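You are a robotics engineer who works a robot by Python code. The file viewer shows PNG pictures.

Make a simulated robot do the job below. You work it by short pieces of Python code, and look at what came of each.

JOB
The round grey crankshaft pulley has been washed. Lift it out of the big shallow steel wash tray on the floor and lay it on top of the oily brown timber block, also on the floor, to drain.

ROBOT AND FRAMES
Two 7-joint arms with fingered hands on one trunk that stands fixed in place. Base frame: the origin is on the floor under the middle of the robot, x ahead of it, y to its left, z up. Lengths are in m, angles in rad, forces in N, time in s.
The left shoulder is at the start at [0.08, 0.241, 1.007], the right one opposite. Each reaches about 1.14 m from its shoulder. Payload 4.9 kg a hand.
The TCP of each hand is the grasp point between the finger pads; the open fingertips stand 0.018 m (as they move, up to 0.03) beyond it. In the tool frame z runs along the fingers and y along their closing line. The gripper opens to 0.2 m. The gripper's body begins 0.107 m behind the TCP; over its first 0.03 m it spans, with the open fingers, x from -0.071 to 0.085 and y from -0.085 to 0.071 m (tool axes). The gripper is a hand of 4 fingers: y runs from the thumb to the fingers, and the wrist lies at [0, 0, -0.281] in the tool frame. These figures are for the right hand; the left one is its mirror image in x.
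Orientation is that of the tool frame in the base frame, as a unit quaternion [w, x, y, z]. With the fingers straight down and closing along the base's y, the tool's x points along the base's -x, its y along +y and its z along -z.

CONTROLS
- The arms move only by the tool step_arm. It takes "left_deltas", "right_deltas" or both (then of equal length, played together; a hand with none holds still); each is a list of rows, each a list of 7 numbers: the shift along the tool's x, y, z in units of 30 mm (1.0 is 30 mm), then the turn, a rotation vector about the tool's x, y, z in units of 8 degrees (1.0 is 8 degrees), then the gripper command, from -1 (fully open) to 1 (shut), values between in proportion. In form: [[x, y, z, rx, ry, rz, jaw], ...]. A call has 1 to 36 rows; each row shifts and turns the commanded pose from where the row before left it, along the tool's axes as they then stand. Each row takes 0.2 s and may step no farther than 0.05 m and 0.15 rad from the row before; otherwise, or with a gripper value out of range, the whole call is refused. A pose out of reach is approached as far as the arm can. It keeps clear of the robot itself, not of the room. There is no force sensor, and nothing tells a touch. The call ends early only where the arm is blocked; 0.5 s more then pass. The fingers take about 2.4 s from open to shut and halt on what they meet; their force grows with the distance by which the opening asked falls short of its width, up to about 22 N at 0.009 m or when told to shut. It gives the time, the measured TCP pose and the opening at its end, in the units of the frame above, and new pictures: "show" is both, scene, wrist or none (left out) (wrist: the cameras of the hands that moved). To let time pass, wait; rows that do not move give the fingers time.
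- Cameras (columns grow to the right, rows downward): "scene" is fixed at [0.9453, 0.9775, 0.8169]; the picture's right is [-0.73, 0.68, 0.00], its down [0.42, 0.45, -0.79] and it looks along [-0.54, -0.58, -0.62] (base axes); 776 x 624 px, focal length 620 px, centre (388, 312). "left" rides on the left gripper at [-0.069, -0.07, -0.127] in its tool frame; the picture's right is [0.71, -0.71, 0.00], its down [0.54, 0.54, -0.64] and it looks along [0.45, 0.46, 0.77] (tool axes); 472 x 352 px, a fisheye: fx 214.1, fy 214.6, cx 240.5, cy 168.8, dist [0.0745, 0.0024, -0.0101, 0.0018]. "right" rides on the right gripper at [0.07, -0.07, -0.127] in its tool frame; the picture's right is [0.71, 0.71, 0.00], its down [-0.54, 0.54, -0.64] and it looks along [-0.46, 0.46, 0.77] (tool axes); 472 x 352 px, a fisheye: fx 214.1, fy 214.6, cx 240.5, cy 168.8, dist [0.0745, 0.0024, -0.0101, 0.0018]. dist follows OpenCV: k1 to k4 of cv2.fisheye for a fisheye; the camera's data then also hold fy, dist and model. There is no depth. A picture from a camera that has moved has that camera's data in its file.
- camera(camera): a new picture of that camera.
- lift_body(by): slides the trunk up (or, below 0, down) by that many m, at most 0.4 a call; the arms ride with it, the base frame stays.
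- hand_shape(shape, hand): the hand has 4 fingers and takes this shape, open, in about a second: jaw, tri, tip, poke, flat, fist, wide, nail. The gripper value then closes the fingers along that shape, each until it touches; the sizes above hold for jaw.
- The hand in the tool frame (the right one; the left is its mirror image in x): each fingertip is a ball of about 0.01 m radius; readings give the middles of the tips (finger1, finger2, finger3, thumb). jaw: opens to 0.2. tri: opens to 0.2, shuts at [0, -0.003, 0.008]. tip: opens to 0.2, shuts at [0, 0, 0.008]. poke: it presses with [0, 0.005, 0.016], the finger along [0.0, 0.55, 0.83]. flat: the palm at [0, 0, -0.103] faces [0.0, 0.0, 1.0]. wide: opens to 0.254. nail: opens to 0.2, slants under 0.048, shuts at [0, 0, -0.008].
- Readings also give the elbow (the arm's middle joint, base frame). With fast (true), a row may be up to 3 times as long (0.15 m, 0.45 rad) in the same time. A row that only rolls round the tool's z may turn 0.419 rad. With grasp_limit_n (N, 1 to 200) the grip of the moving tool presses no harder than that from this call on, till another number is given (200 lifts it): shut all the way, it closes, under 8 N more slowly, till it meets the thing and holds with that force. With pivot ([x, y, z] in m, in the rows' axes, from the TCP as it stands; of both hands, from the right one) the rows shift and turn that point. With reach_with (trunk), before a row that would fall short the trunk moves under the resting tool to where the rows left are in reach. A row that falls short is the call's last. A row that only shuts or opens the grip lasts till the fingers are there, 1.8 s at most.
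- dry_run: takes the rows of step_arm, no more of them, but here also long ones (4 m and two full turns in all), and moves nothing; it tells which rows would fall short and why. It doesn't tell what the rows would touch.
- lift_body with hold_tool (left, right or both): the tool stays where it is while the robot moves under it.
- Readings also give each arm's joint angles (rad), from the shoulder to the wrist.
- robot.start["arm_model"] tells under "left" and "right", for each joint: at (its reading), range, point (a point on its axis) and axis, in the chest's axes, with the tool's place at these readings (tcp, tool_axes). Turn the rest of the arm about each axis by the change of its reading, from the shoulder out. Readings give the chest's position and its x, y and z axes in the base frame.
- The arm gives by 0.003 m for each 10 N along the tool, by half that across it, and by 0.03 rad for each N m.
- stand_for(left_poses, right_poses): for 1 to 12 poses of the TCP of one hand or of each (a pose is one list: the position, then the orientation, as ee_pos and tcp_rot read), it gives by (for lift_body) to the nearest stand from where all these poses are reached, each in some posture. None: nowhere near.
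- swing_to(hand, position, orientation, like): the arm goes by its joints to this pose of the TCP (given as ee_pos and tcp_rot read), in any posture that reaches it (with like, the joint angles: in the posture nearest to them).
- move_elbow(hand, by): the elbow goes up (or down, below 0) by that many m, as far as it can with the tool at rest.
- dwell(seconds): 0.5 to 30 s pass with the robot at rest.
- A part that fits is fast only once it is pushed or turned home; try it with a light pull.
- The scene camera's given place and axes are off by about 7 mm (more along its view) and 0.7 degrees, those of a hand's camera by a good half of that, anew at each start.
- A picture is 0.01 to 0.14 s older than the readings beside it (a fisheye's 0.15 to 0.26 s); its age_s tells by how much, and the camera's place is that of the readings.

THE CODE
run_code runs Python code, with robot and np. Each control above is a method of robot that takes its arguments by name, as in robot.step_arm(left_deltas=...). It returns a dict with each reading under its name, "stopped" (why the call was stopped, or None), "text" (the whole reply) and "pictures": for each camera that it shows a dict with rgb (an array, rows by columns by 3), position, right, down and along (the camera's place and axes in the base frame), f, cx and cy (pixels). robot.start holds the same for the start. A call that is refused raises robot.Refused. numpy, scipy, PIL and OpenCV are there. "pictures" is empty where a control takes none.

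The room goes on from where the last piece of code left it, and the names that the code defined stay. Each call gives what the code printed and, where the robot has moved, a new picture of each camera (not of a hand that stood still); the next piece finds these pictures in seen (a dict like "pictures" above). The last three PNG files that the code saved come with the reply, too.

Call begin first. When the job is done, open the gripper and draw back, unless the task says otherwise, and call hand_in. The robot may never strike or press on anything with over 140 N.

Request:
begin()

```text
The code runs in /workdir/runs/start0.
time_s: 0.0
left_ee_pos: [0.4549, 0.521, 0.2544]
left_tcp_rot: [0.0, 0.0, 1.0, -0.001]
left_gripper_width: 0.1998
left_shape: jaw
left_fingertips: [[-0.1097, 0.0006, 0.008], [0.0002, 0.1099, 0.0074], [0.1095, 0.0002, 0.0079], [0.0001, -0.1098, 0.0083]]
left_joint angles: [0.527, 0.026, 0.119, 1.587, -0.002, -1.611, 0.925]
left_elbow: [0.1247, 0.2703, 0.5623]
right_ee_pos: [0.4912, 0.0739, 0.2978]
right_tcp_rot: [-0.001, 0.0, 1.0, -0.001]
right_gripper_width: 0.1996
right_shape: jaw
right_fingertips: [[0.1095, 0.0, 0.008], [0.0004, 0.1091, 0.0083], [-0.1092, 0.0004, 0.008], [0.0003, -0.11, 0.0073]]
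right_joint angles: [-0.656, 0.134, 0.002, 1.56, -0.002, -1.693, -0.918]
right_elbow: [0.1607, -0.1766, 0.57]
trunk travel left (down, up): [-0.025, 0.815]
chest position: [0.0033, 0.0014, 1.008]
chest axes: [[1.0, 0.0, -0.0026], [0.0, 1.0, -0.0015], [0.0026, 0.0015, 1.0]]
at 0 s; pictures: scene, right, left
```

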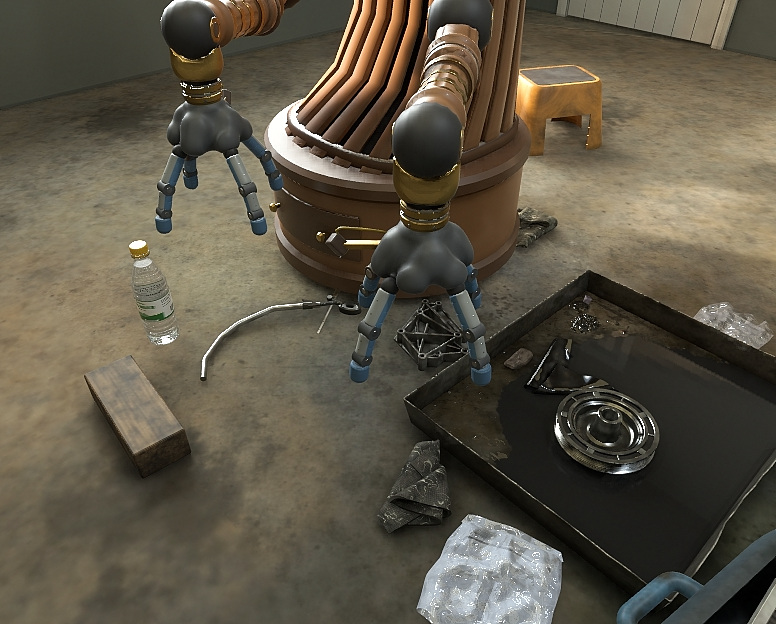

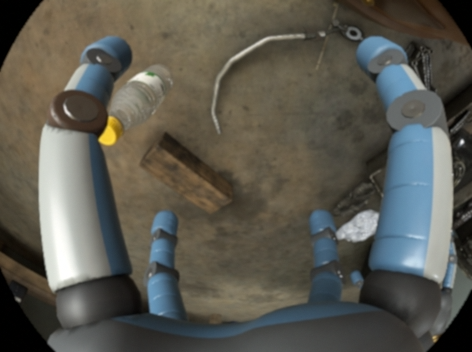

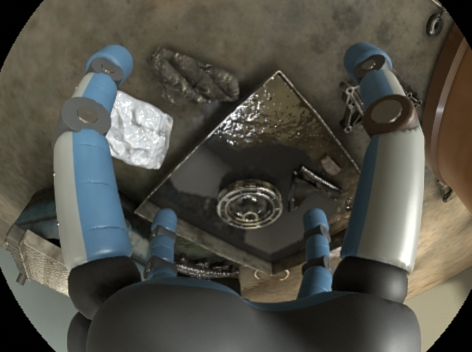

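```python
from PIL import Image
import cv2
print(robot.start.keys())
P=robot.start['pictures']
for k,v in P.items():
    print(k,{a:(b if a!='rgb' else b.shape) for a,b in v.items()})
print(robot.start['arm_model'])
im=Image.fromarray(P['scene']['rgb'])
im.crop((480,300,776,560)).resize((1184,1040),Image.LANCZOS).save('a.png')
im.crop((40,220,280,500)).resize((960,1120),Image.LANCZOS).save('b.png')
Image.fromarray(P['left']['rgb']).resize((1416,1056),Image.LANCZOS).save('c.png')
```

```text
dict_keys(['stopped', 'text', 'time_s', 'left_ee_pos', 'left_tcp_rot', 'left_gripper_width', 'left_shape', 'left_fingertips', 'left_joint angles', 'left_elbow', 'right_ee_pos', 'right_tcp_rot', 'right_gripper_width', 'right_shape', 'right_fingertips', 'right_joint angles', 'right_elbow', 'trunk travel left (down, up)', 'chest position', 'chest axes', 'pictures', 'arm_model'])
scene {'position': array([0.9453, 0.9775, 0.8169]), 'right': array([-0.7297,  0.6837,  0.    ]), 'down': array([ 0.4208,  0.4491, -0.7882]), 'along': array([-0.5389, -0.5752, -0.6154]), 'f': 619.9, 'cx': 388.0, 'cy': 312.0, 'age_s': 0.02, 'rgb': (624, 776, 3)}
right {'position': array([0.4211, 0.0031, 0.4239]), 'right': array([-7.068e-01,  7.074e-01, -2.000e-04]), 'down': array([0.5421, 0.5419, 0.6422]), 'along': array([ 0.4544,  0.4539, -0.7665]), 'f': 214.1, 'cx': 240.5, 'cy': 168.8, 'fy': 214.6, 'dist': array([ 0.0745,  0.0024, -0.0101,  0.0018]), 'model': 'fisheye', 'age_s': 0.199, 'rgb': (352, 472, 3)}
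left {'position': array([0.525 , 0.4519, 0.3806]), 'right': array([-0.707 , -0.7072,  0.0013]), 'down': array([-0.5409,  0.5419,  0.6432]), 'along': array([-0.4555,  0.4541, -0.7657]), 'f': 214.1, 'cx': 240.5, 'cy': 168.8, 'fy': 214.6, 'dist': array([ 0.0745,  0.0024, -0.0101,  0.0018]), 'model': 'fisheye', 'age_s': 0.18, 'rgb': (352, 472, 3)}
{'left': {'at': [0.52639, 0.02566, 0.11903, 1.5872, -0.00244, -1.61111, 0.92537], 'range': [[-1.8675, 1.8675], [-1.15192, 2.16421], [-2.56563, 2.56563], [0.03491, 2.56563], [-2.86234, 2.86234], [-2.00713, 2.00713], [-3.00197, 3.00197]], 'point': [[0.0771, 0.2393, 0.111], [0.0774, 0.2394, 0.0007], [0.0807, 0.2414, -0.1334], [0.1215, 0.2708, -0.4451], [0.2285, 0.3511, -0.4806], [0.4525, 0.5198, -0.468], [0.4528, 0.52, -0.538]], 'axis': [[-0.0026, -0.0015, 1.0], [0.5024, -0.8646, 0.0], [-0.0248, -0.0144, 0.9996], [0.6015, -0.7989, 0.0034], [-0.798, -0.601, -0.0448], [0.6015, -0.7988, 0.0009], [-0.0042, -0.002, 1.0]], 'slides': [False, False, False, False, False, False, False], 'tcp': [0.4537, 0.5204, -0.7487], 'tool_axes': [[-1.0, 0.0, -0.0042], [0.0, 1.0, 0.002], [0.0042, 0.002, -1.0]]}, 'right': {'at': [-0.65537, 0.13526, 0.00227, 1.55945, -0.00105, -1.69332, -0.91769], 'range': [[-1.8675, 1.8675], [-1.15192, 2.16421], [-2.56563, 2.56563], [0.03491, 2.56563], [-2.86234, 2.86234], [-2.00713, 2.00713], [-3.00197, 3.00197]], 'point': [[0.0771, -0.2426, 0.1103], [0.0774, -0.2425, 0.0], [0.0921, -0.2312, -0.1329], [0.1589, -0.1801, -0.4373], [0.2671, -0.0973, -0.4616], [0.4883, 0.0719, -0.4261], [0.4886, 0.072, -0.4961]], 'axis': [[0.0026, 0.0015, -1.0], [0.6095, -0.7928, 0.0004], [0.1095, 0.0837, -0.9905], [0.6076, -0.7942, 0.0001], [0.7878, 0.6028, 0.1266], [0.6075, -0.7943, 0.0011], [0.0043, 0.0018, -1.0]], 'slides': [False, False, False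, False, False, False, False], 'tcp': [0.4895, 0.0724, -0.7068], 'tool_axes': [[-1.0, 0.0001, -0.0043], [0.0001, 1.0, 0.0018], [0.0043, 0.0018, -1.0]]}}
at 0 s; pictures: a.png, b.png, c.png
```

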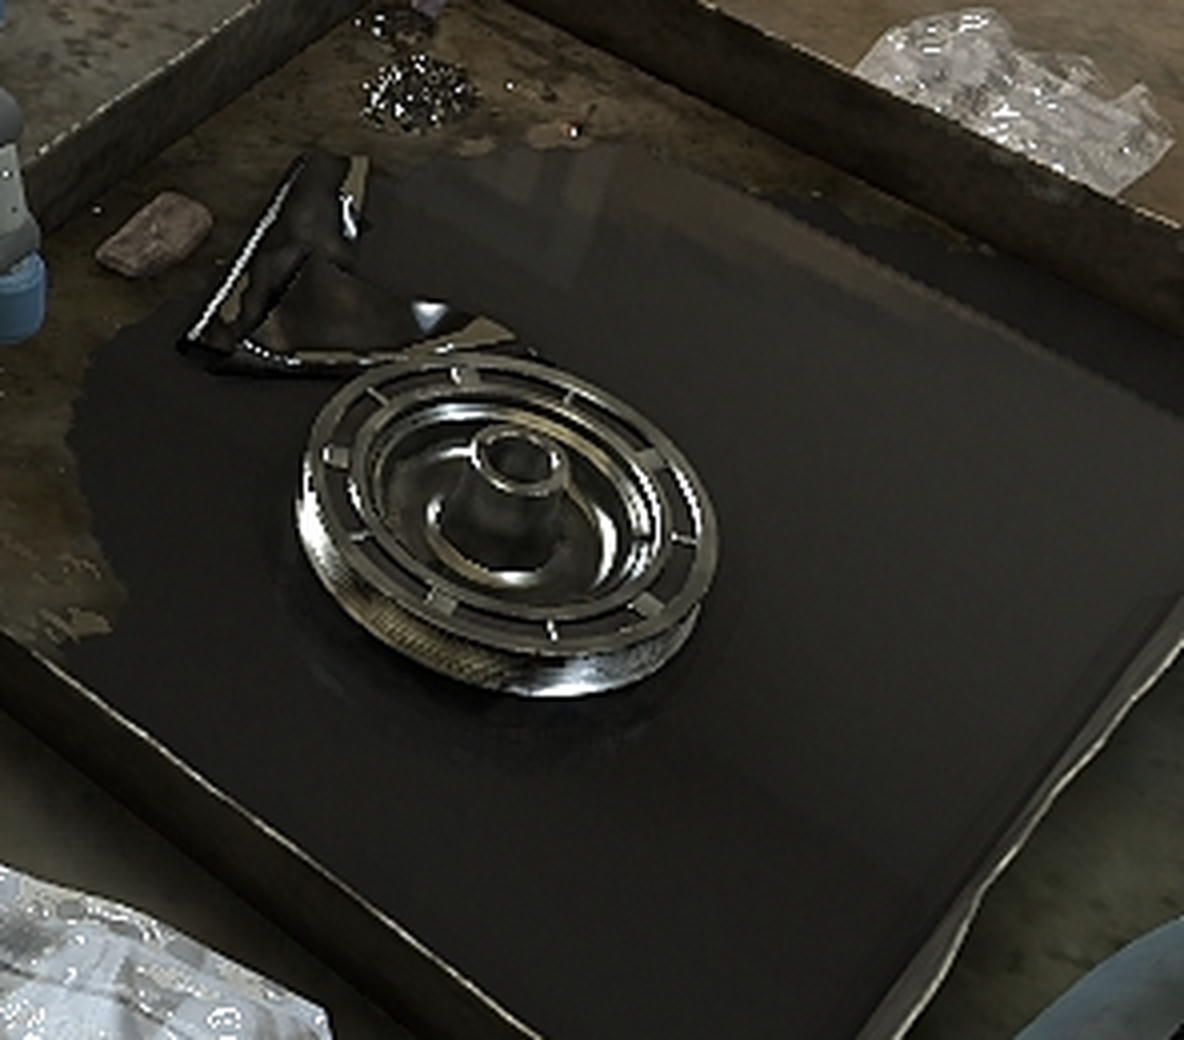

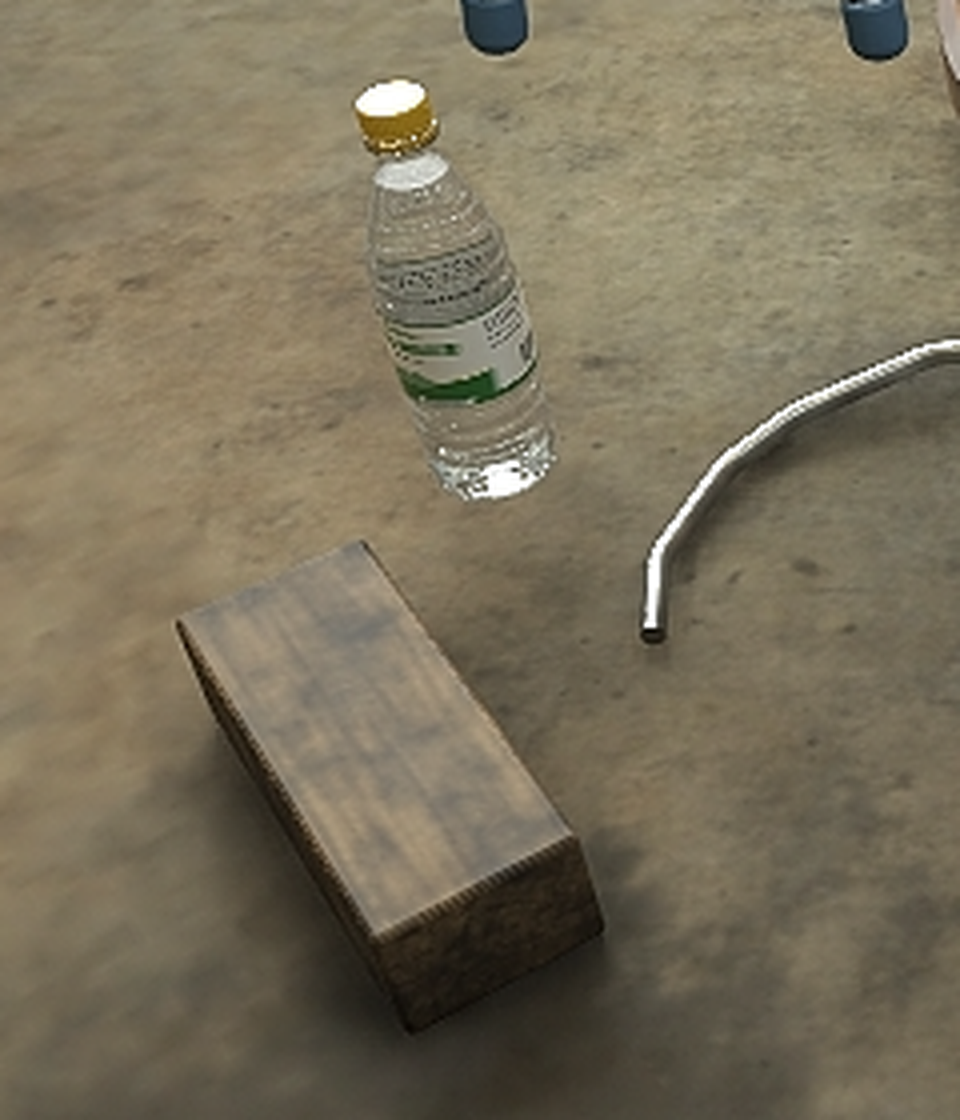

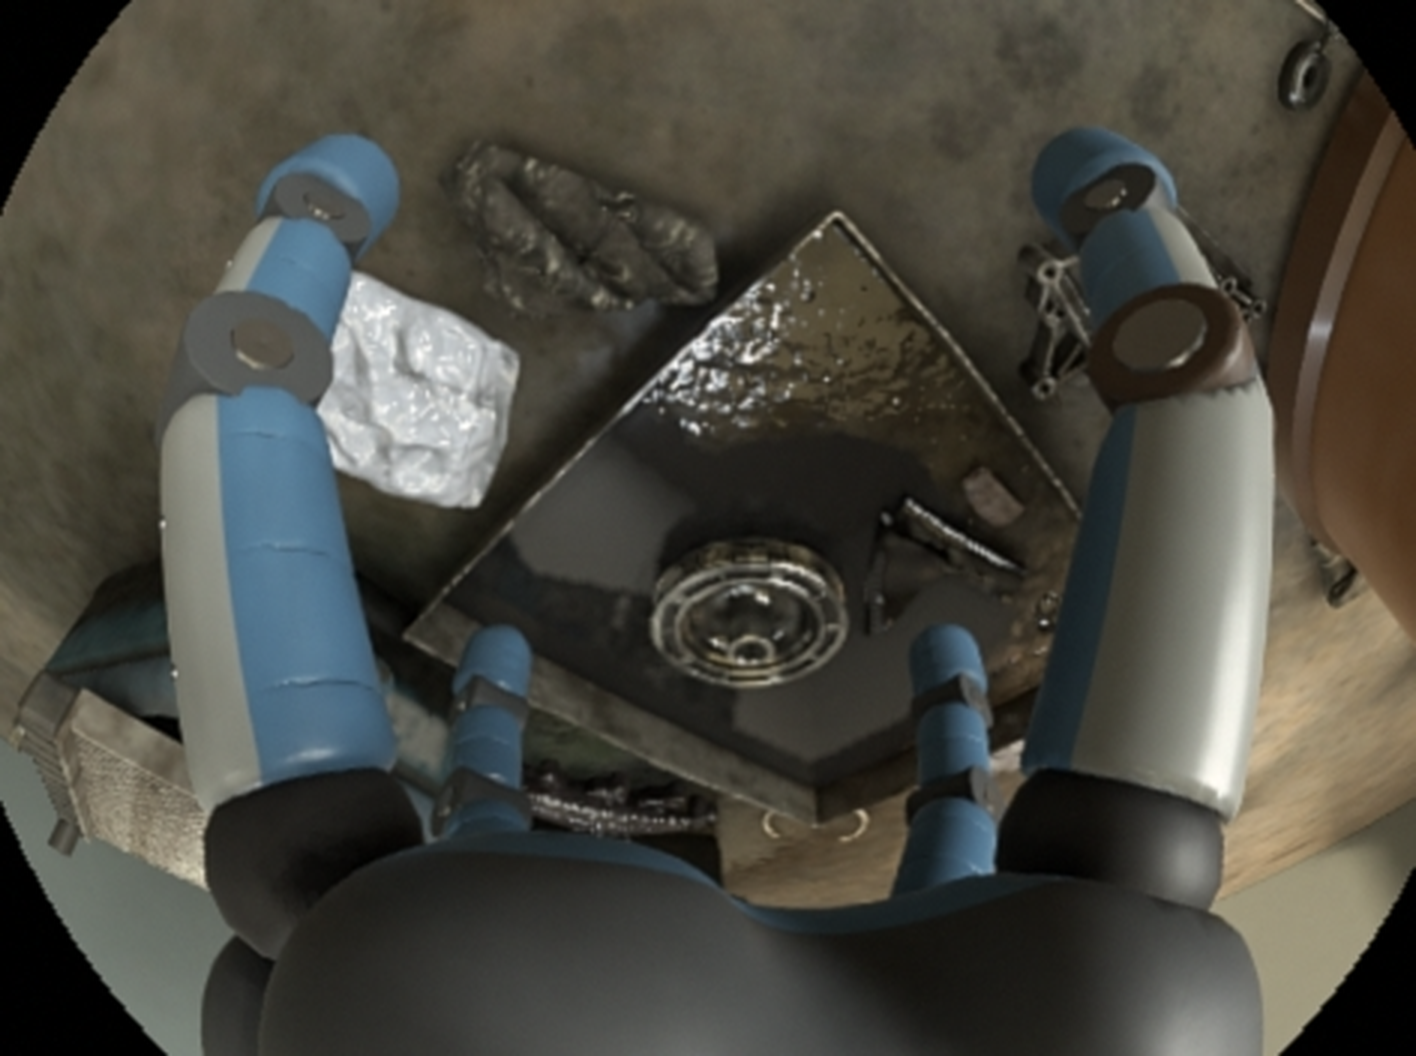

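```python
from scipy.spatial.transform import Rotation as Rot
np.set_printoptions(precision=4,suppress=True)
def ray(c,u,v):
    if c.get('model')=='fisheye':
        K=np.array([[c['f'],0,c['cx']],[0,c['fy'],c['cy']],[0,0,1.]])
        x,y=(u-c['cx'])/c['f'],(v-c['cy'])/c['fy']
        td=np.hypot(x,y); k=c['dist']; t=td
        for i in range(30):
            t=t-(t*(1+k[0]*t**2+k[1]*t**4+k[2]*t**6+k[3]*t**8)-td)/(1+3*k[0]*t**2+5*k[1]*t**4+7*k[2]*t**6+9*k[3]*t**8)
        s=np.sin(t)/max(td,1e-9)
        d=np.array([x*s,y*s,np.cos(t)])
    else:
        d=np.array([(u-c['cx'])/c['f'],(v-c['cy'])/c['f'],1.])
    w=d[0]*np.array(c['right'])+d[1]*np.array(c['down'])+d[2]*np.array(c['along'])
    return np.array(c['position']),w/np.linalg.norm(w)
def proj(c,p):
    p=np.asarray(p,float)-c['position']
    x,y,z=p@c['right'],p@c['down'],p@c['along']
    if c.get('model')=='fisheye':
        r=np.hypot(x,y); t=np.arctan2(r,z); k=c['dist']
        td=t*(1+k[0]*t**2+k[1]*t**4+k[2]*t**6+k[3]*t**8)
        return np.stack([c['cx']+c['f']*td*x/r,c['cy']+c['fy']*td*y/r],-1)
    return np.stack([c['cx']+c['f']*x/z,c['cy']+c['f']*y/z],-1)
def onz(c,u,v,z):
    o,d=ray(c,u,v); return o+d*(z-o[2])/d[2]
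def tri(*obs):
    A=np.zeros((3,3));b=np.zeros(3)
    rs=[ray(*o) for o in obs]
    for o,d in rs:
        M=np.eye(3)-np.outer(d,d);A+=M;b+=M@o
    p=np.linalg.solve(A,b)
    return p,[round(float(np.linalg.norm(np.cross(p-o,d))),4) for o,d in rs]
S,L,R=P['scene'],P['left'],P['right']
print('hub top',tri((S,480+520/4,300+460/4),(L,748/3,650/3)))
print('rim centre',tri((S,480+510/4,300+503/4),(L,749/3,622/3)))
print('tray corner',tri((S,405,399),(L,836/3,213/3)))
print('tray corner far',tri((S,589,270),(L,1100/3,560/3)))
for nm,(u,v) in dict(a=(178,622),b=(364,541),c=(577,835),d=(378,937)).items():
    print(nm,[onz(S,40+u/4,220+v/4,z) for z in (0.06,0.08)])
for nm,(u,v) in dict(c0=(605,930),d0=(411,1033),bottle=(495,465)).items():
    print(nm,onz(S,40+u/4,220+v/4,0))
Image.fromarray(R['rgb']).crop((80,40,280,240)).resize((1200,1200),Image.LANCZOS).save('c.png')
```

```text
hub top (array([0.2218, 0.7236, 0.0742]), [0.0023, 0.0023])
rim centre (array([0.2186, 0.7235, 0.045 ]), [0.0033, 0.0033])
tray corner (array([0.4299, 0.4683, 0.0678]), [0.0003, 0.0003])
tray corner far (array([-0.0509,  0.48  ,  0.0405]), [0.0657, 0.0657])
a [array([0.7947, 0.0382, 0.06  ]), array([0.7987, 0.063 , 0.08  ])]
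b [array([0.7116, 0.0434, 0.06  ]), array([0.7177, 0.0681, 0.08  ])]
c [array([0.7275, 0.2687, 0.06  ]), array([0.7332, 0.2874, 0.08  ])]
d [array([0.8085, 0.2629, 0.06  ]), array([0.8121, 0.2818, 0.08  ])]
c0 [0.7273 0.2672 0.    ]
d0 [0.8096 0.2609 0.    ]
bottle [ 0.6186 -0.04    0.    ]
at 0 s; pictures: c.png
```

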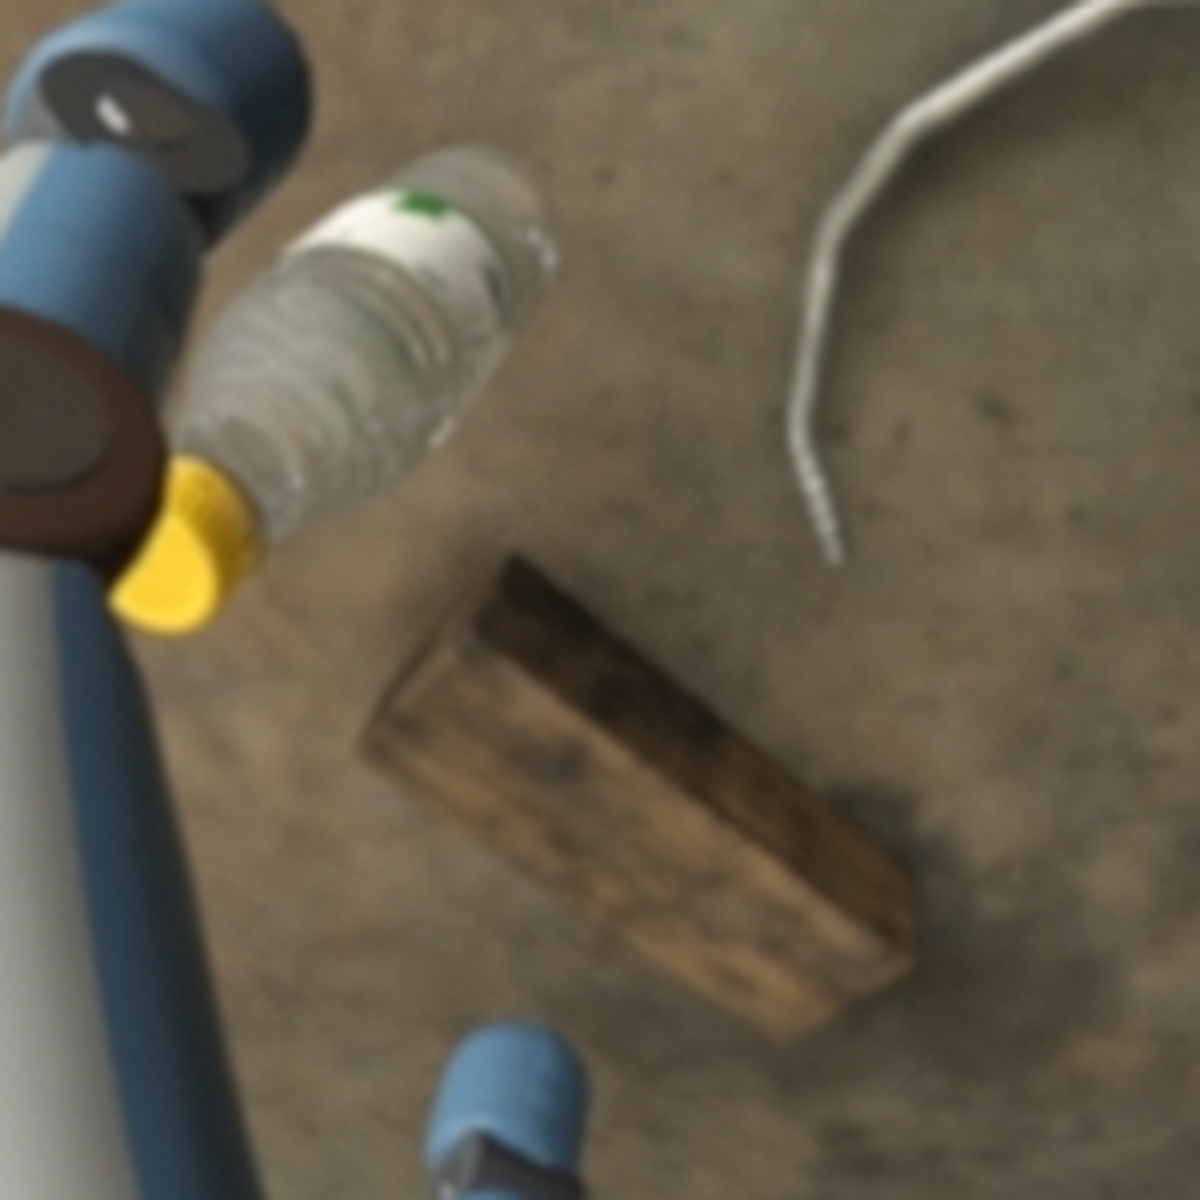

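```python
sc=dict(a=(178,622),b=(364,541),c=(577,835),d=(378,937))
rc=dict(a=(358,748),b=(468,630),c=(912,962),d=(783,1042))
for k in sc:
    print(k,tri((S,40+sc[k][0]/4,220+sc[k][1]/4),(R,80+rc[k][0]/6,40+rc[k][1]/6)))
print('cap',tri((S,40+393/4,220+100/4),(R,80+165/6,40+575/6)))
# pulley top rim points in scene
pts=[(303,470),(330,392),(400,358),(470,353),(560,372),(650,425),(705,495),(718,550),(690,615),(620,650),(550,655),(450,630),(370,580),(320,525)]
def circ(p):
    p=np.array(p);A=np.c_[2*p[:,:2],np.ones(len(p))];b=(p[:,:2]**2).sum(1)
    s=np.linalg.lstsq(A,b,rcond=None)[0];r=np.sqrt(s[2]+s[0]**2+s[1]**2)
    return s[:2],r,np.std(np.linalg.norm(p[:,:2]-s[:2],axis=1))
for z in (0.03,0.04,0.05):
    print(z,circ([onz(S,480+u/4,300+v/4,z) for u,v in pts]))
q=[0,0,1,0]
for pos in ([0.22,0.7235,0.03],[0.76,0.153,0.085],[0.76,0.153,0.25]):
    print(pos,robot.stand_for(left_poses=[pos+q])['text'])
print(robot.stand_for(left_poses=[[0.22,0.7235,0.03]+q,[0.76,0.153,0.085]+q])['text'])
```

```text
a (array([0.7939, 0.0434, 0.0619]), [0.0023, 0.0023])
b (array([0.7121, 0.0484, 0.0632]), [0.0009, 0.0009])
c (array([0.7263, 0.2738, 0.0631]), [0.0028, 0.0028])
d (array([0.8072, 0.2697, 0.0643]), [0.003, 0.003])
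cap (array([ 0.6192, -0.0283,  0.2222]), [0.0017, 0.0017])
0.03 (array([0.1964, 0.7143]), np.float64(0.08349757748799316), np.float64(0.0006805675345480435))
0.04 (array([0.2059, 0.7176]), np.float64(0.08243648233628095), np.float64(0.0006719188176265993))
0.05 (array([0.2154, 0.721 ]), np.float64(0.08137538718457173), np.float64(0.0006632701007051698))
[0.22, 0.7235, 0.03] by: None
[0.76, 0.153, 0.085] by: None
[0.76, 0.153, 0.25] by: None
by: None
at 0 s; pictures: scene
```

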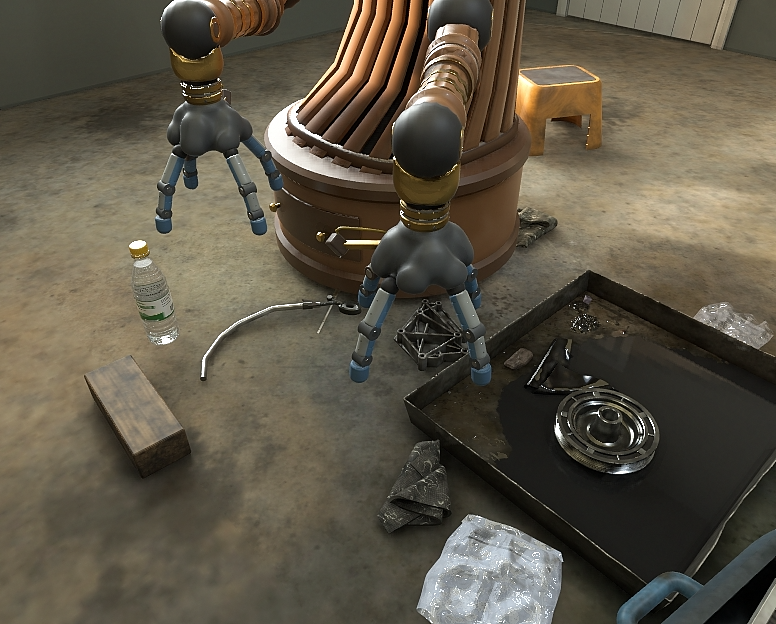

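```python
st=robot.start
print(robot.stand_for(left_poses=[list(st['left_ee_pos'])+[0,0,1,0]]))
def q2R(q): return Rot.from_quat([q[1],q[2],q[3],q[0]])
def R2q(r):
    x=r.as_quat(); return [float(x[3]),float(x[0]),float(x[1]),float(x[2])]
def rows_to(p0,r0,p1,r1,jaw,step=0.03,ang=0.1,n=None):
    p0=np.array(p0,float);p1=np.array(p1,float)
    rv=(r0.inv()*r1).as_rotvec()
    if n is None: n=int(max(1,np.ceil(np.linalg.norm(p1-p0)/step),np.ceil(np.linalg.norm(rv)/ang)))
    out=[];r=r0
    for i in range(n):
        d=r.inv().apply((p1-p0)/n)
        out.append([*(d/0.03),*(rv/n/np.radians(8)),jaw])
        r=r*Rot.from_rotvec(rv/n)
    return [[float(a) for a in o] for o in out]
p0=st['left_ee_pos'];r0=q2R(st['left_tcp_rot'])
D=q2R([0,0,1,0])
for p1 in ([0.22,0.7235,0.03],[0.76,0.153,0.085],[0.76,0.153,0.25]):
    print(p1,robot.dry_run(left_deltas=rows_to(p0,r0,p1,D,-1,n=12))['text'])
```

```text
{'stopped': None, 'text': 'by: 0.0', 'by': 0.0, 'pictures': {}}
[0.22, 0.7235, 0.03] every row is in reach
left fingertips at the last pose, as now bent (base frame): [[0.33, 0.724, 0.023], [0.22, 0.834, 0.023], [0.11, 0.724, 0.023], [0.22, 0.614, 0.023]]
[0.76, 0.153, 0.085] left hand would fall short: row 10, 11, 12 (row 10: the arm is stretched; short by 0.02 m and 0.0 rad; no clear posture reaches the last pose from here; with reach_with the robot looks for a place from which the rows are in reach)
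left fingertips at the last pose, as now bent (base frame): [[0.87, 0.153, 0.077], [0.76, 0.263, 0.077], [0.65, 0.153, 0.077], [0.76, 0.043, 0.077]]
[0.76, 0.153, 0.25] every row is in reach
left fingertips at the last pose, as now bent (base frame): [[0.87, 0.153, 0.242], [0.76, 0.263, 0.242], [0.65, 0.153, 0.242], [0.76, 0.043, 0.242]]
at 0 s; pictures: scene
```

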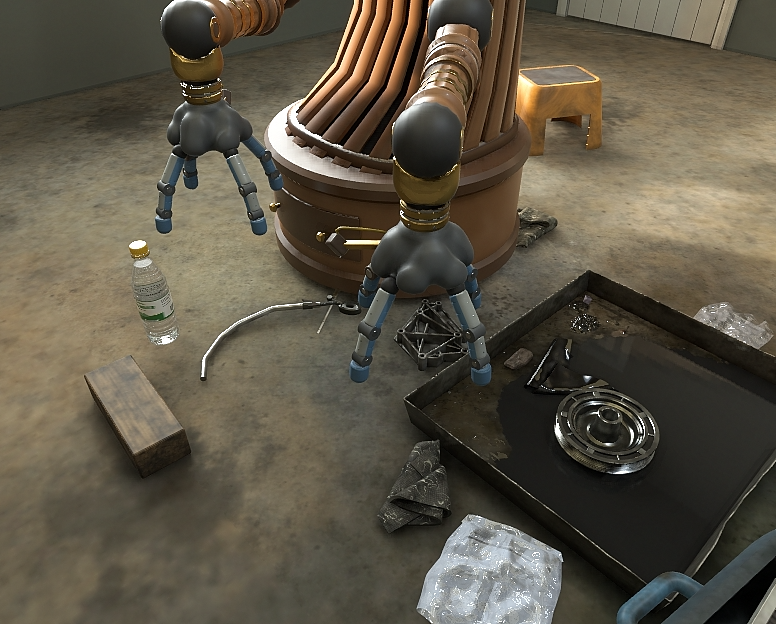

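```python
last=dict(st)
def upd(r):
    global last
    last.update({k:v for k,v in r.items()})
    return r
def pose(h): return np.array(last[h+'_ee_pos']),q2R(last[h+'_tcp_rot'])
def go(h,p1,r1=None,jaw=-1,step=0.03,ang=0.1,show='none',dry=False,**kw):
    p0,r0=pose(h)
    if r1 is None:r1=r0
    rows=rows_to(p0,r0,p1,r1,jaw,step,ang)
    if dry: return robot.dry_run(**{h+'_deltas':rows})['text']
    for i in range(0,len(rows),36):
        r=upd(robot.step_arm(**{h+'_deltas':rows[i:i+36]},show=show,**kw))
        if r['stopped']: print('STOPPED',r['stopped']);break
    p,rr=pose(h)
    print(h,'at',p,'err',p-np.array(p1),'rot err',round(np.degrees((rr.inv()*r1).magnitude()),2),'w',last[h+'_gripper_width'])
    return r
go('right',[0.47,0.07,0.45],D)
go('right',[0.45,-0.28,0.48],D)
r=go('left',[0.30,0.68,0.22],D,show='both')
print(r['text'])
V1=r['pictures']
Image.fromarray(V1['left']['rgb']).resize((1416,1056),Image.LANCZOS).save('c.png')
```

```text
right at [0.469  0.0698 0.4511] err [-0.001  -0.0002  0.0011] rot err 0.16 w 0.1996
right at [ 0.4486 -0.2798  0.4798] err [-0.0014  0.0002 -0.0002] rot err 0.16 w 0.1996
left at [0.3024 0.6804 0.2211] err [0.0024 0.0004 0.0011] rot err 0.34 w 0.1998
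time_s: 11.9
left_ee_pos: [0.3024, 0.6804, 0.2211]
left_tcp_rot: [0.0, 0.0, 1.0, -0.003]
left_gripper_width: 0.1998
left_shape: jaw
left_fingertips: [[-0.1097, 0.0006, 0.008], [0.0002, 0.1099, 0.0074], [0.1095, 0.0002, 0.0079], [0.0001, -0.1098, 0.0083]]
left_joint angles: [0.782, 0.096, 0.36, 1.426, -0.03, -1.52, 0.429]
left_elbow: [0.1241, 0.3091, 0.5666]
right_ee_pos: [0.4485, -0.2793, 0.4801]
right_tcp_rot: [0.001, 0.0, 1.0, 0.001]
right_gripper_width: 0.1996
right_shape: jaw
right_fingertips: [[0.1095, 0.0, 0.008], [0.0004, 0.1091, 0.0083], [-0.1092, 0.0004, 0.008], [0.0003, -0.11, 0.0073]]
right_joint angles: [1.248, 1.283, -2.091, 2.258, 1.007, -1.379, -0.428]
right_elbow: [0.2476, -0.6309, 0.862]
left joints allow a turn about the tool's z of: [3.491, -2.618]
trunk travel left (down, up): [-0.025, 0.815]
chest position: [0.0022, -0.0003, 1.0076]
chest axes: [[1.0, -0.0001, -0.0025], [0.0001, 1.0, 0.0], [0.0025, 0.0, 1.0]]
at 12 s; pictures: scene, right, left, c.png
```

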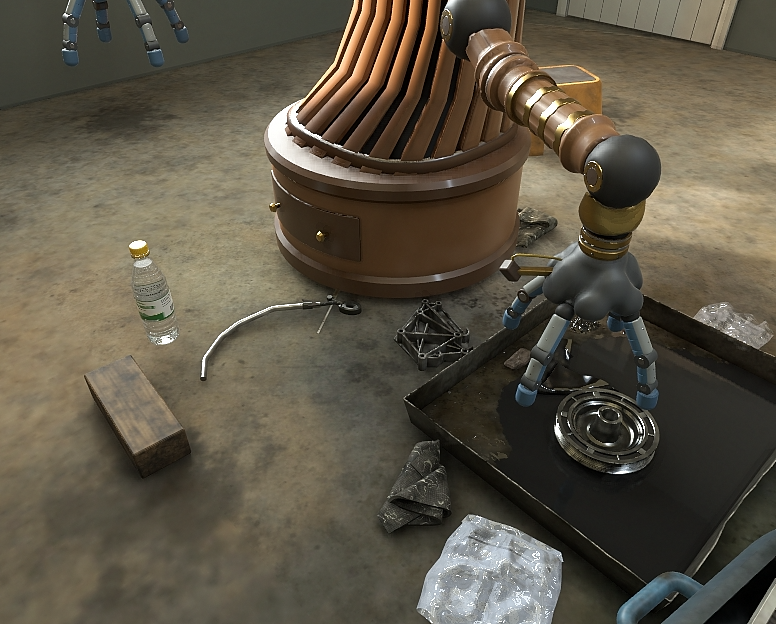

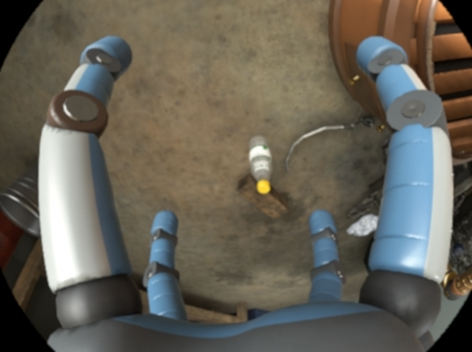

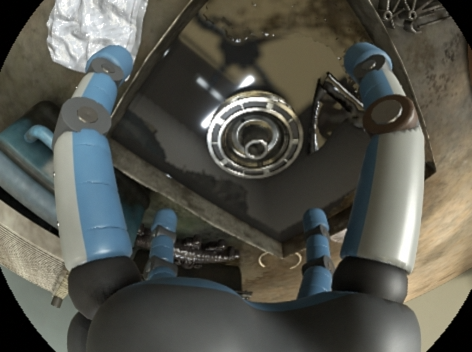

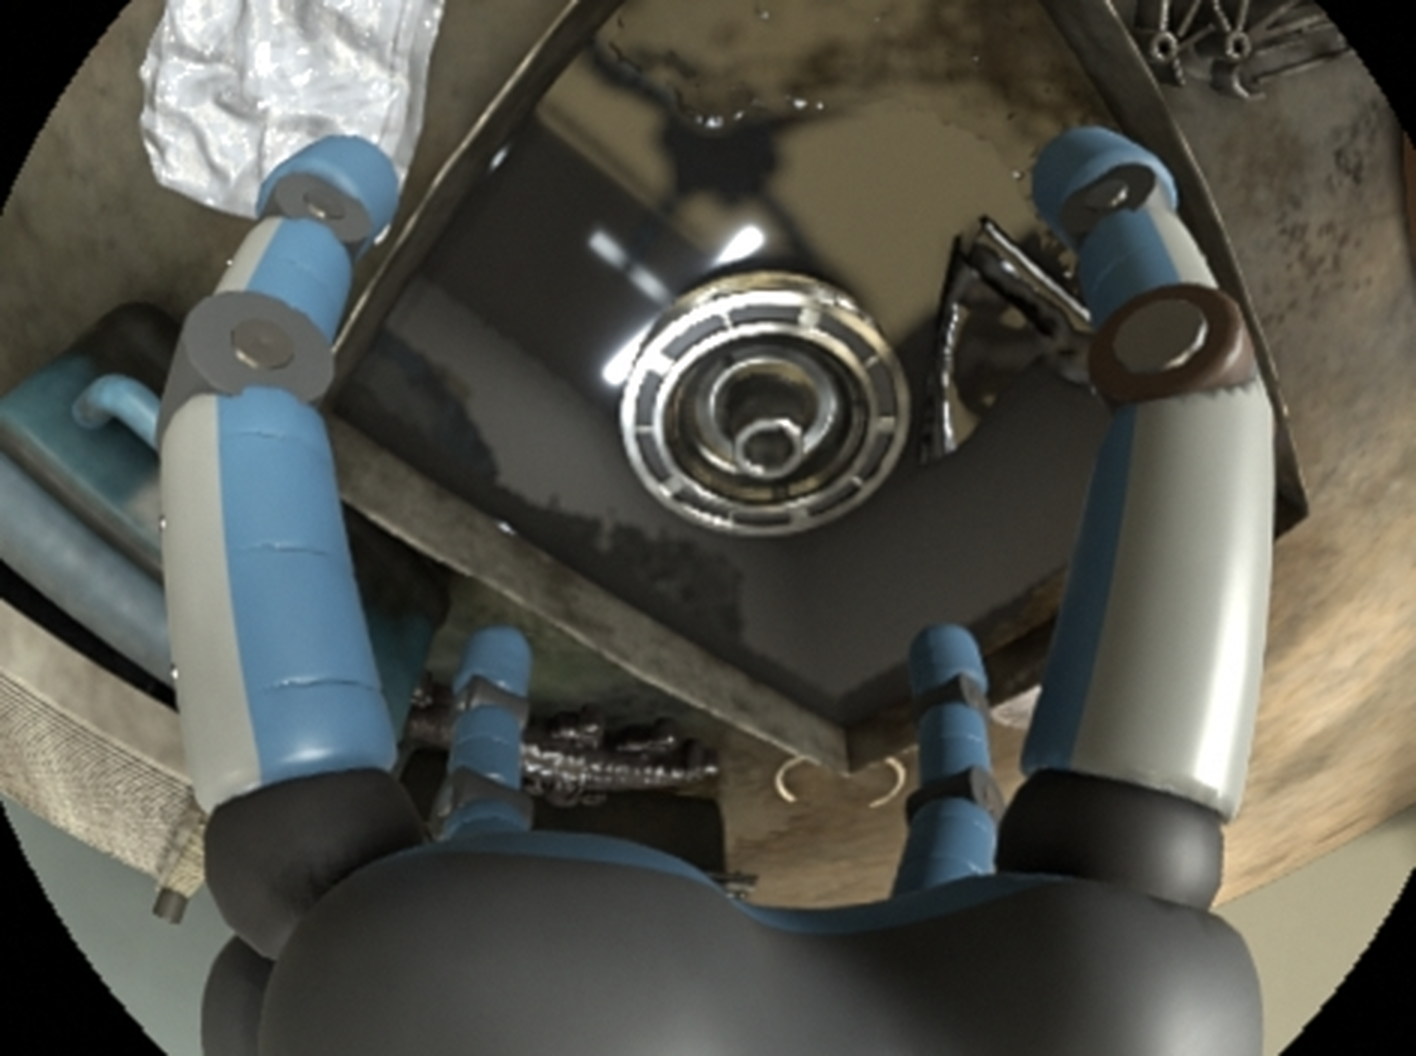

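```python
r=upd(robot.lift_body(by=-0.025)); print(r['text'])
r=go('left',[0.22,0.7235,0.15],D,show='both')
robot.dwell(seconds=0.5)
V2=robot.camera(camera='left')['pictures']
r=go('left',[0.25,0.695,0.115],D,show='both')
upd(robot.dwell(seconds=0.5))
V3=robot.camera(camera='left')['pictures']
def crop(c,p,half,scale,name):
    u,v=proj(c,p);x0,y0=int(u-half),int(v-half)
    im=Image.fromarray(c['rgb']).crop((x0,y0,x0+2*half,y0+2*half)).resize((2*half*scale,)*2,Image.LANCZOS)
    im.save(name);print(name,x0,y0,scale);return x0,y0,scale
c2=crop(V2['left'],[0.22,0.7235,0.05],100,6,'a.png')
c3=crop(V3['left'],[0.22,0.7235,0.05],100,6,'b.png')
```

```text
time_s: 12.9
left_ee_pos: [0.3013, 0.6792, 0.1962]
left_tcp_rot: [-0.001, -0.001, 1.0, 0.0]
left_gripper_width: 0.1998
left_shape: jaw
left_fingertips: [[-0.1097, 0.0006, 0.008], [0.0002, 0.1099, 0.0074], [0.1095, 0.0002, 0.0079], [0.0001, -0.1098, 0.0083]]
left_joint angles: [0.791, 0.093, 0.347, 1.431, -0.031, -1.52, 0.435]
left_elbow: [0.125, 0.3104, 0.5414]
right_ee_pos: [0.4503, -0.2809, 0.4568]
right_tcp_rot: [0.001, 0.0, 1.0, 0.001]
right_gripper_width: 0.1996
right_shape: jaw
right_fingertips: [[0.1095, 0.0, 0.008], [0.0004, 0.1091, 0.0083], [-0.1092, 0.0004, 0.008], [0.0003, -0.11, 0.0073]]
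right_joint angles: [1.243, 1.293, -2.093, 2.258, 1.014, -1.37, -0.422]
right_elbow: [0.2535, -0.6296, 0.8407]
trunk travel left (down, up): [0.0, 0.84]
chest position: [0.0031, -0.0008, 0.9825]
chest axes: [[1.0, 0.0, -0.0024], [0.0, 1.0, 0.0001], [0.0024, -0.0001, 1.0]]
left at [0.221  0.724  0.1508] err [0.001  0.0005 0.0008] rot err 0.2 w 0.1998
left at [0.2512 0.6941 0.1144] err [ 0.0012 -0.0009 -0.0006] rot err 0.26 w 0.1998
a.png 141 7 6
b.png 142 54 6
at 16 s; pictures: scene, right, left, a.png, b.png
```

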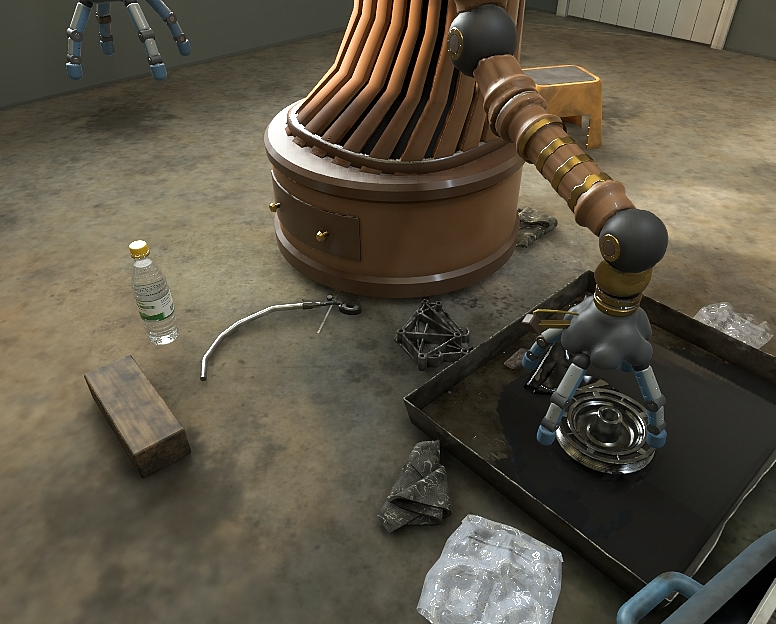

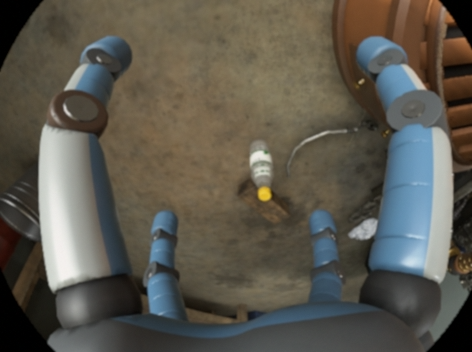

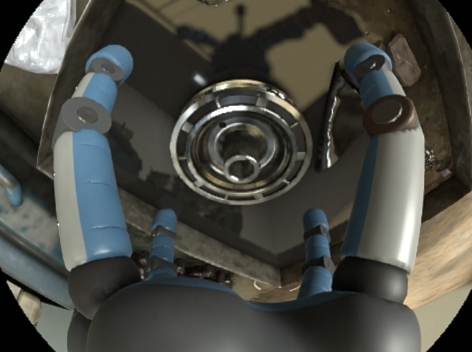

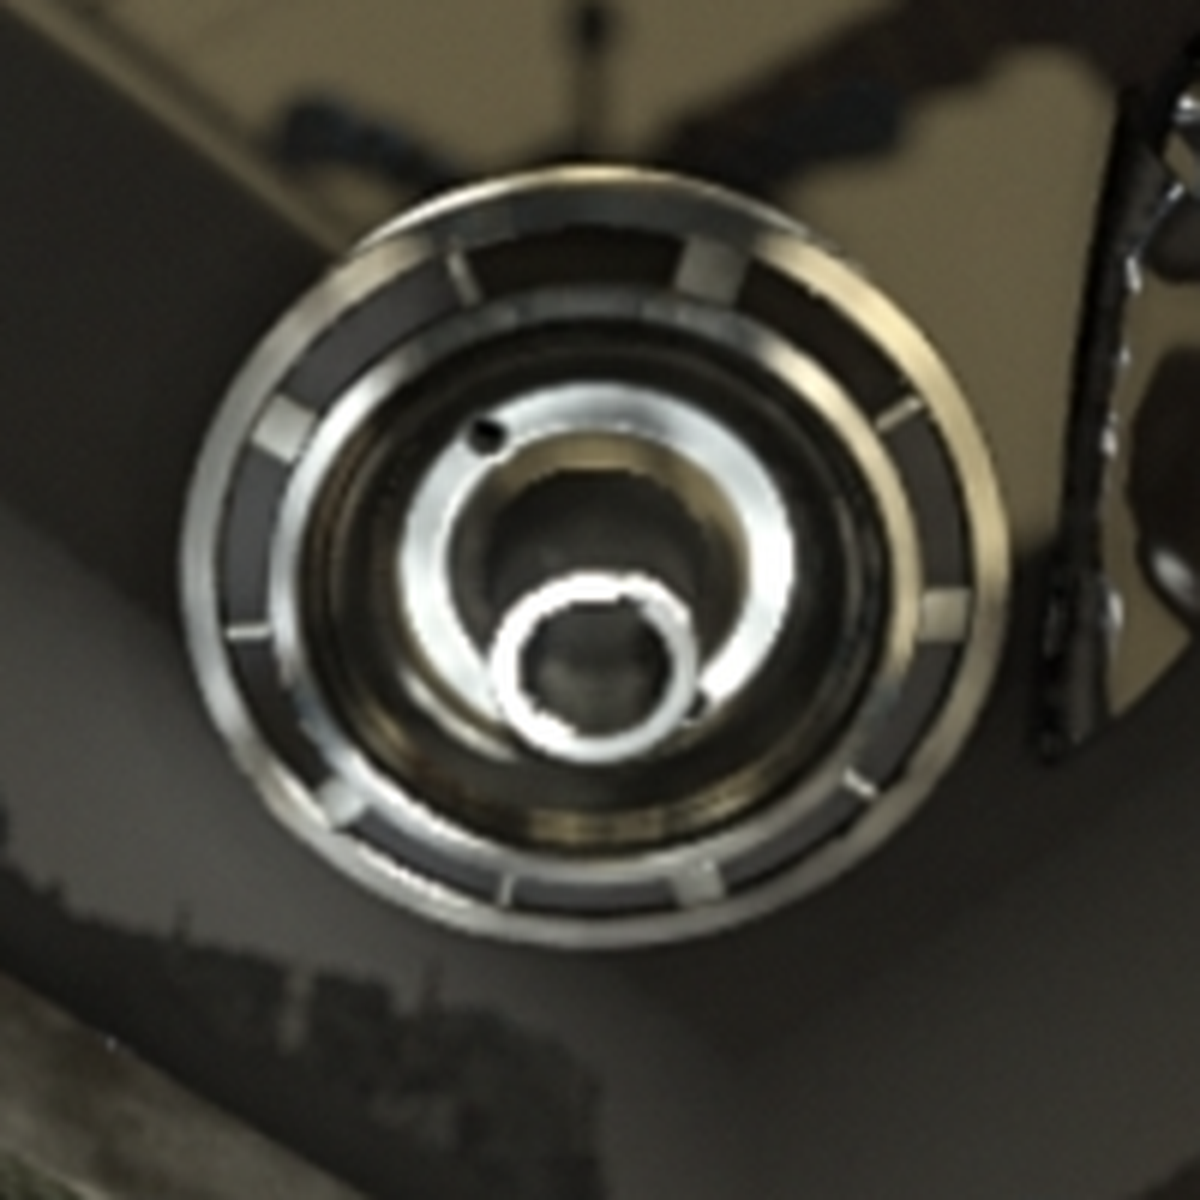

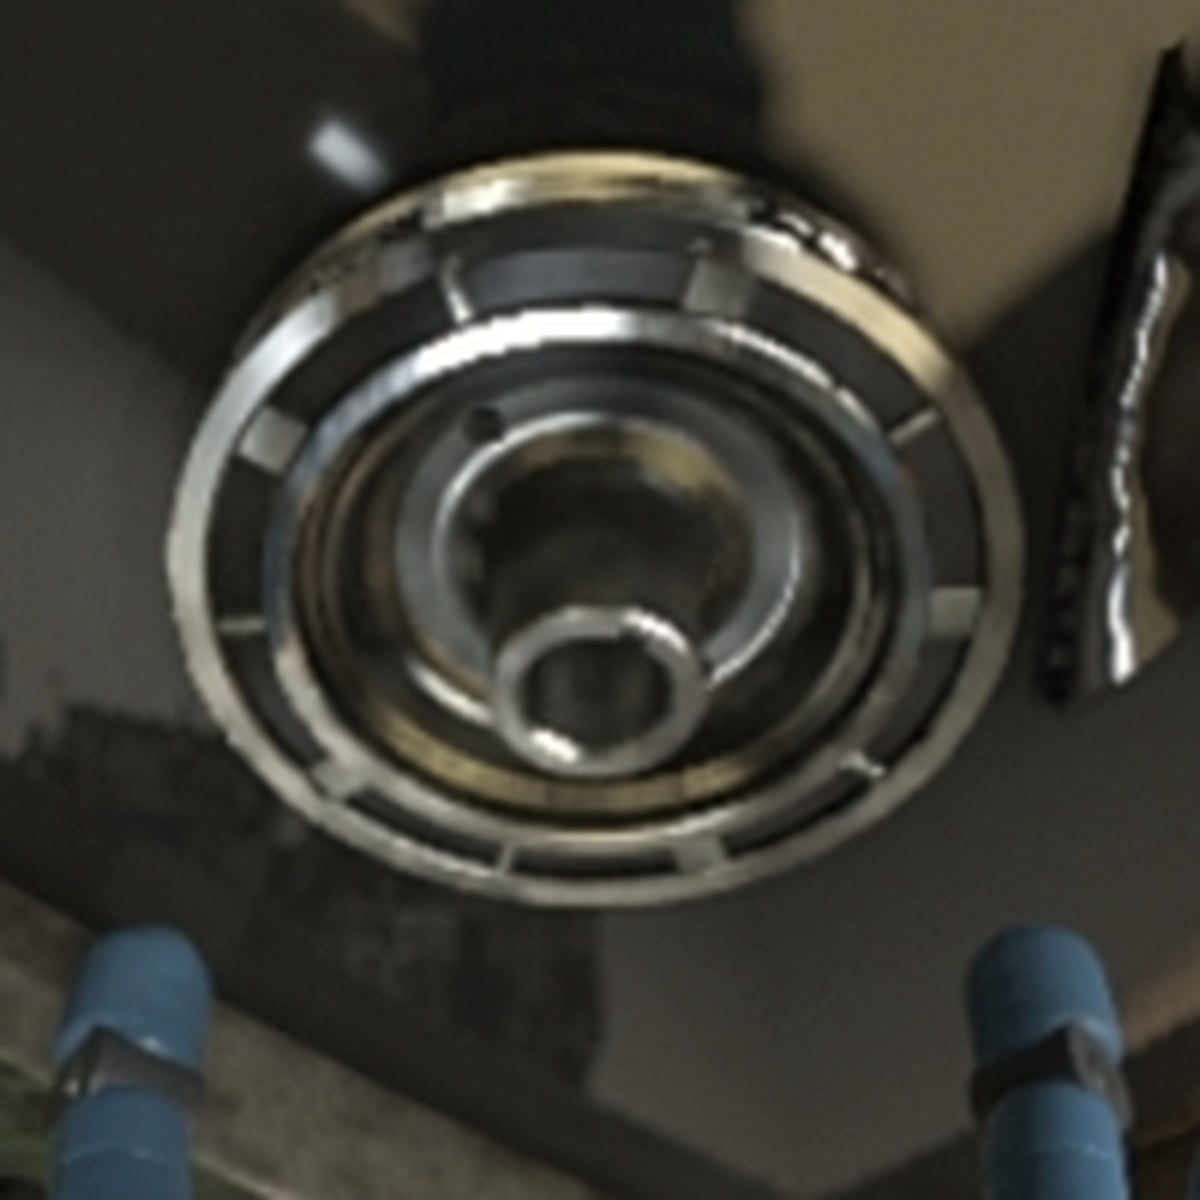

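```python
from scipy.optimize import least_squares
def px(cr,pts): return [(cr[0]+(u+.5)/cr[2]-.5,cr[1]+(v+.5)/cr[2]-.5) for u,v in pts]
def fitc(views,x0):
    def f(x):
        out=[]
        for c,pts in views:
            for u,v in pts:
                p=onz(c,u,v,x[2]); out.append(np.hypot(p[0]-x[0],p[1]-x[1])-x[3])
        return out
    s=least_squares(f,x0);return s.x,np.std(s.fun)
hub2=px(c2,[(490,668),(595,572),(700,668),(595,765),(520,602),(672,602),(520,735),(668,737)])
hub3=px(c3,[(493,692),(600,604),(708,692),(600,778),(523,632),(678,630),(523,752),(675,753)])
hubS=px((480,300,4),[(471,456),(515,425),(568,465),(525,496)])
rim2=px(c2,[(180,580),(1010,580),(595,950),(270,810),(915,810),(260,340),(930,340)])
rim3=px(c3,[(166,560),(1024,560),(600,908),(270,785),(920,785),(250,355),(950,360)])
rimS=px((480,300,4),pts)
print('hub',fitc([(V2['left'],hub2),(V3['left'],hub3)],[.22,.72,.07,.018]))
print('hub+S',fitc([(V2['left'],hub2),(V3['left'],hub3),(S,hubS)],[.22,.72,.07,.018]))
print('rim',fitc([(V2['left'],rim2),(V3['left'],rim3)],[.22,.72,.04,.08]))
print('rim+S',fitc([(V2['left'],rim2),(V3['left'],rim3),(S,rimS)],[.22,.72,.04,.08]))
print('hole',tri((V2['left'],*px(c2,[(487,436)])[0]),(V3['left'],*px(c3,[(484,423)])[0])))
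# side view: back off toward the tray's near corner and turn the hand
r=go('left',[0.27,0.675,0.16],D)
Rz=lambda a:Rot.from_euler('z',a,degrees=True)
r=go('left',[0.36,0.76,0.13],Rz(60)*D,show='both')
upd(robot.dwell(seconds=0.5))
V4=robot.camera(camera='left')['pictures']
c4=crop(V4['left'],[0.22,0.7235,0.05],75,8,'a.png')
```

```text
hub (array([0.218 , 0.7277, 0.0702, 0.0191]), np.float64(0.0004468330899838518))
hub+S (array([0.2214, 0.7241, 0.0772, 0.0186]), np.float64(0.0009858274047604013))
rim (array([0.2192, 0.7274, 0.0514, 0.0801]), np.float64(0.0002914328967392508))
rim+S (array([0.222 , 0.7236, 0.0571, 0.0793]), np.float64(0.00173434003912101))
hole (array([0.255 , 0.7211, 0.0277]), [0.0001, 0.0001])
left at [0.2679 0.6738 0.1602] err [-0.0021 -0.0012  0.0002] rot err 0.46 w 0.1998
left at [0.3571 0.7599 0.13  ] err [-0.0029 -0.0001  0.    ] rot err 0.7 w 0.1998
a.png 165 130 8
at 21 s; pictures: scene, left, a.png
```

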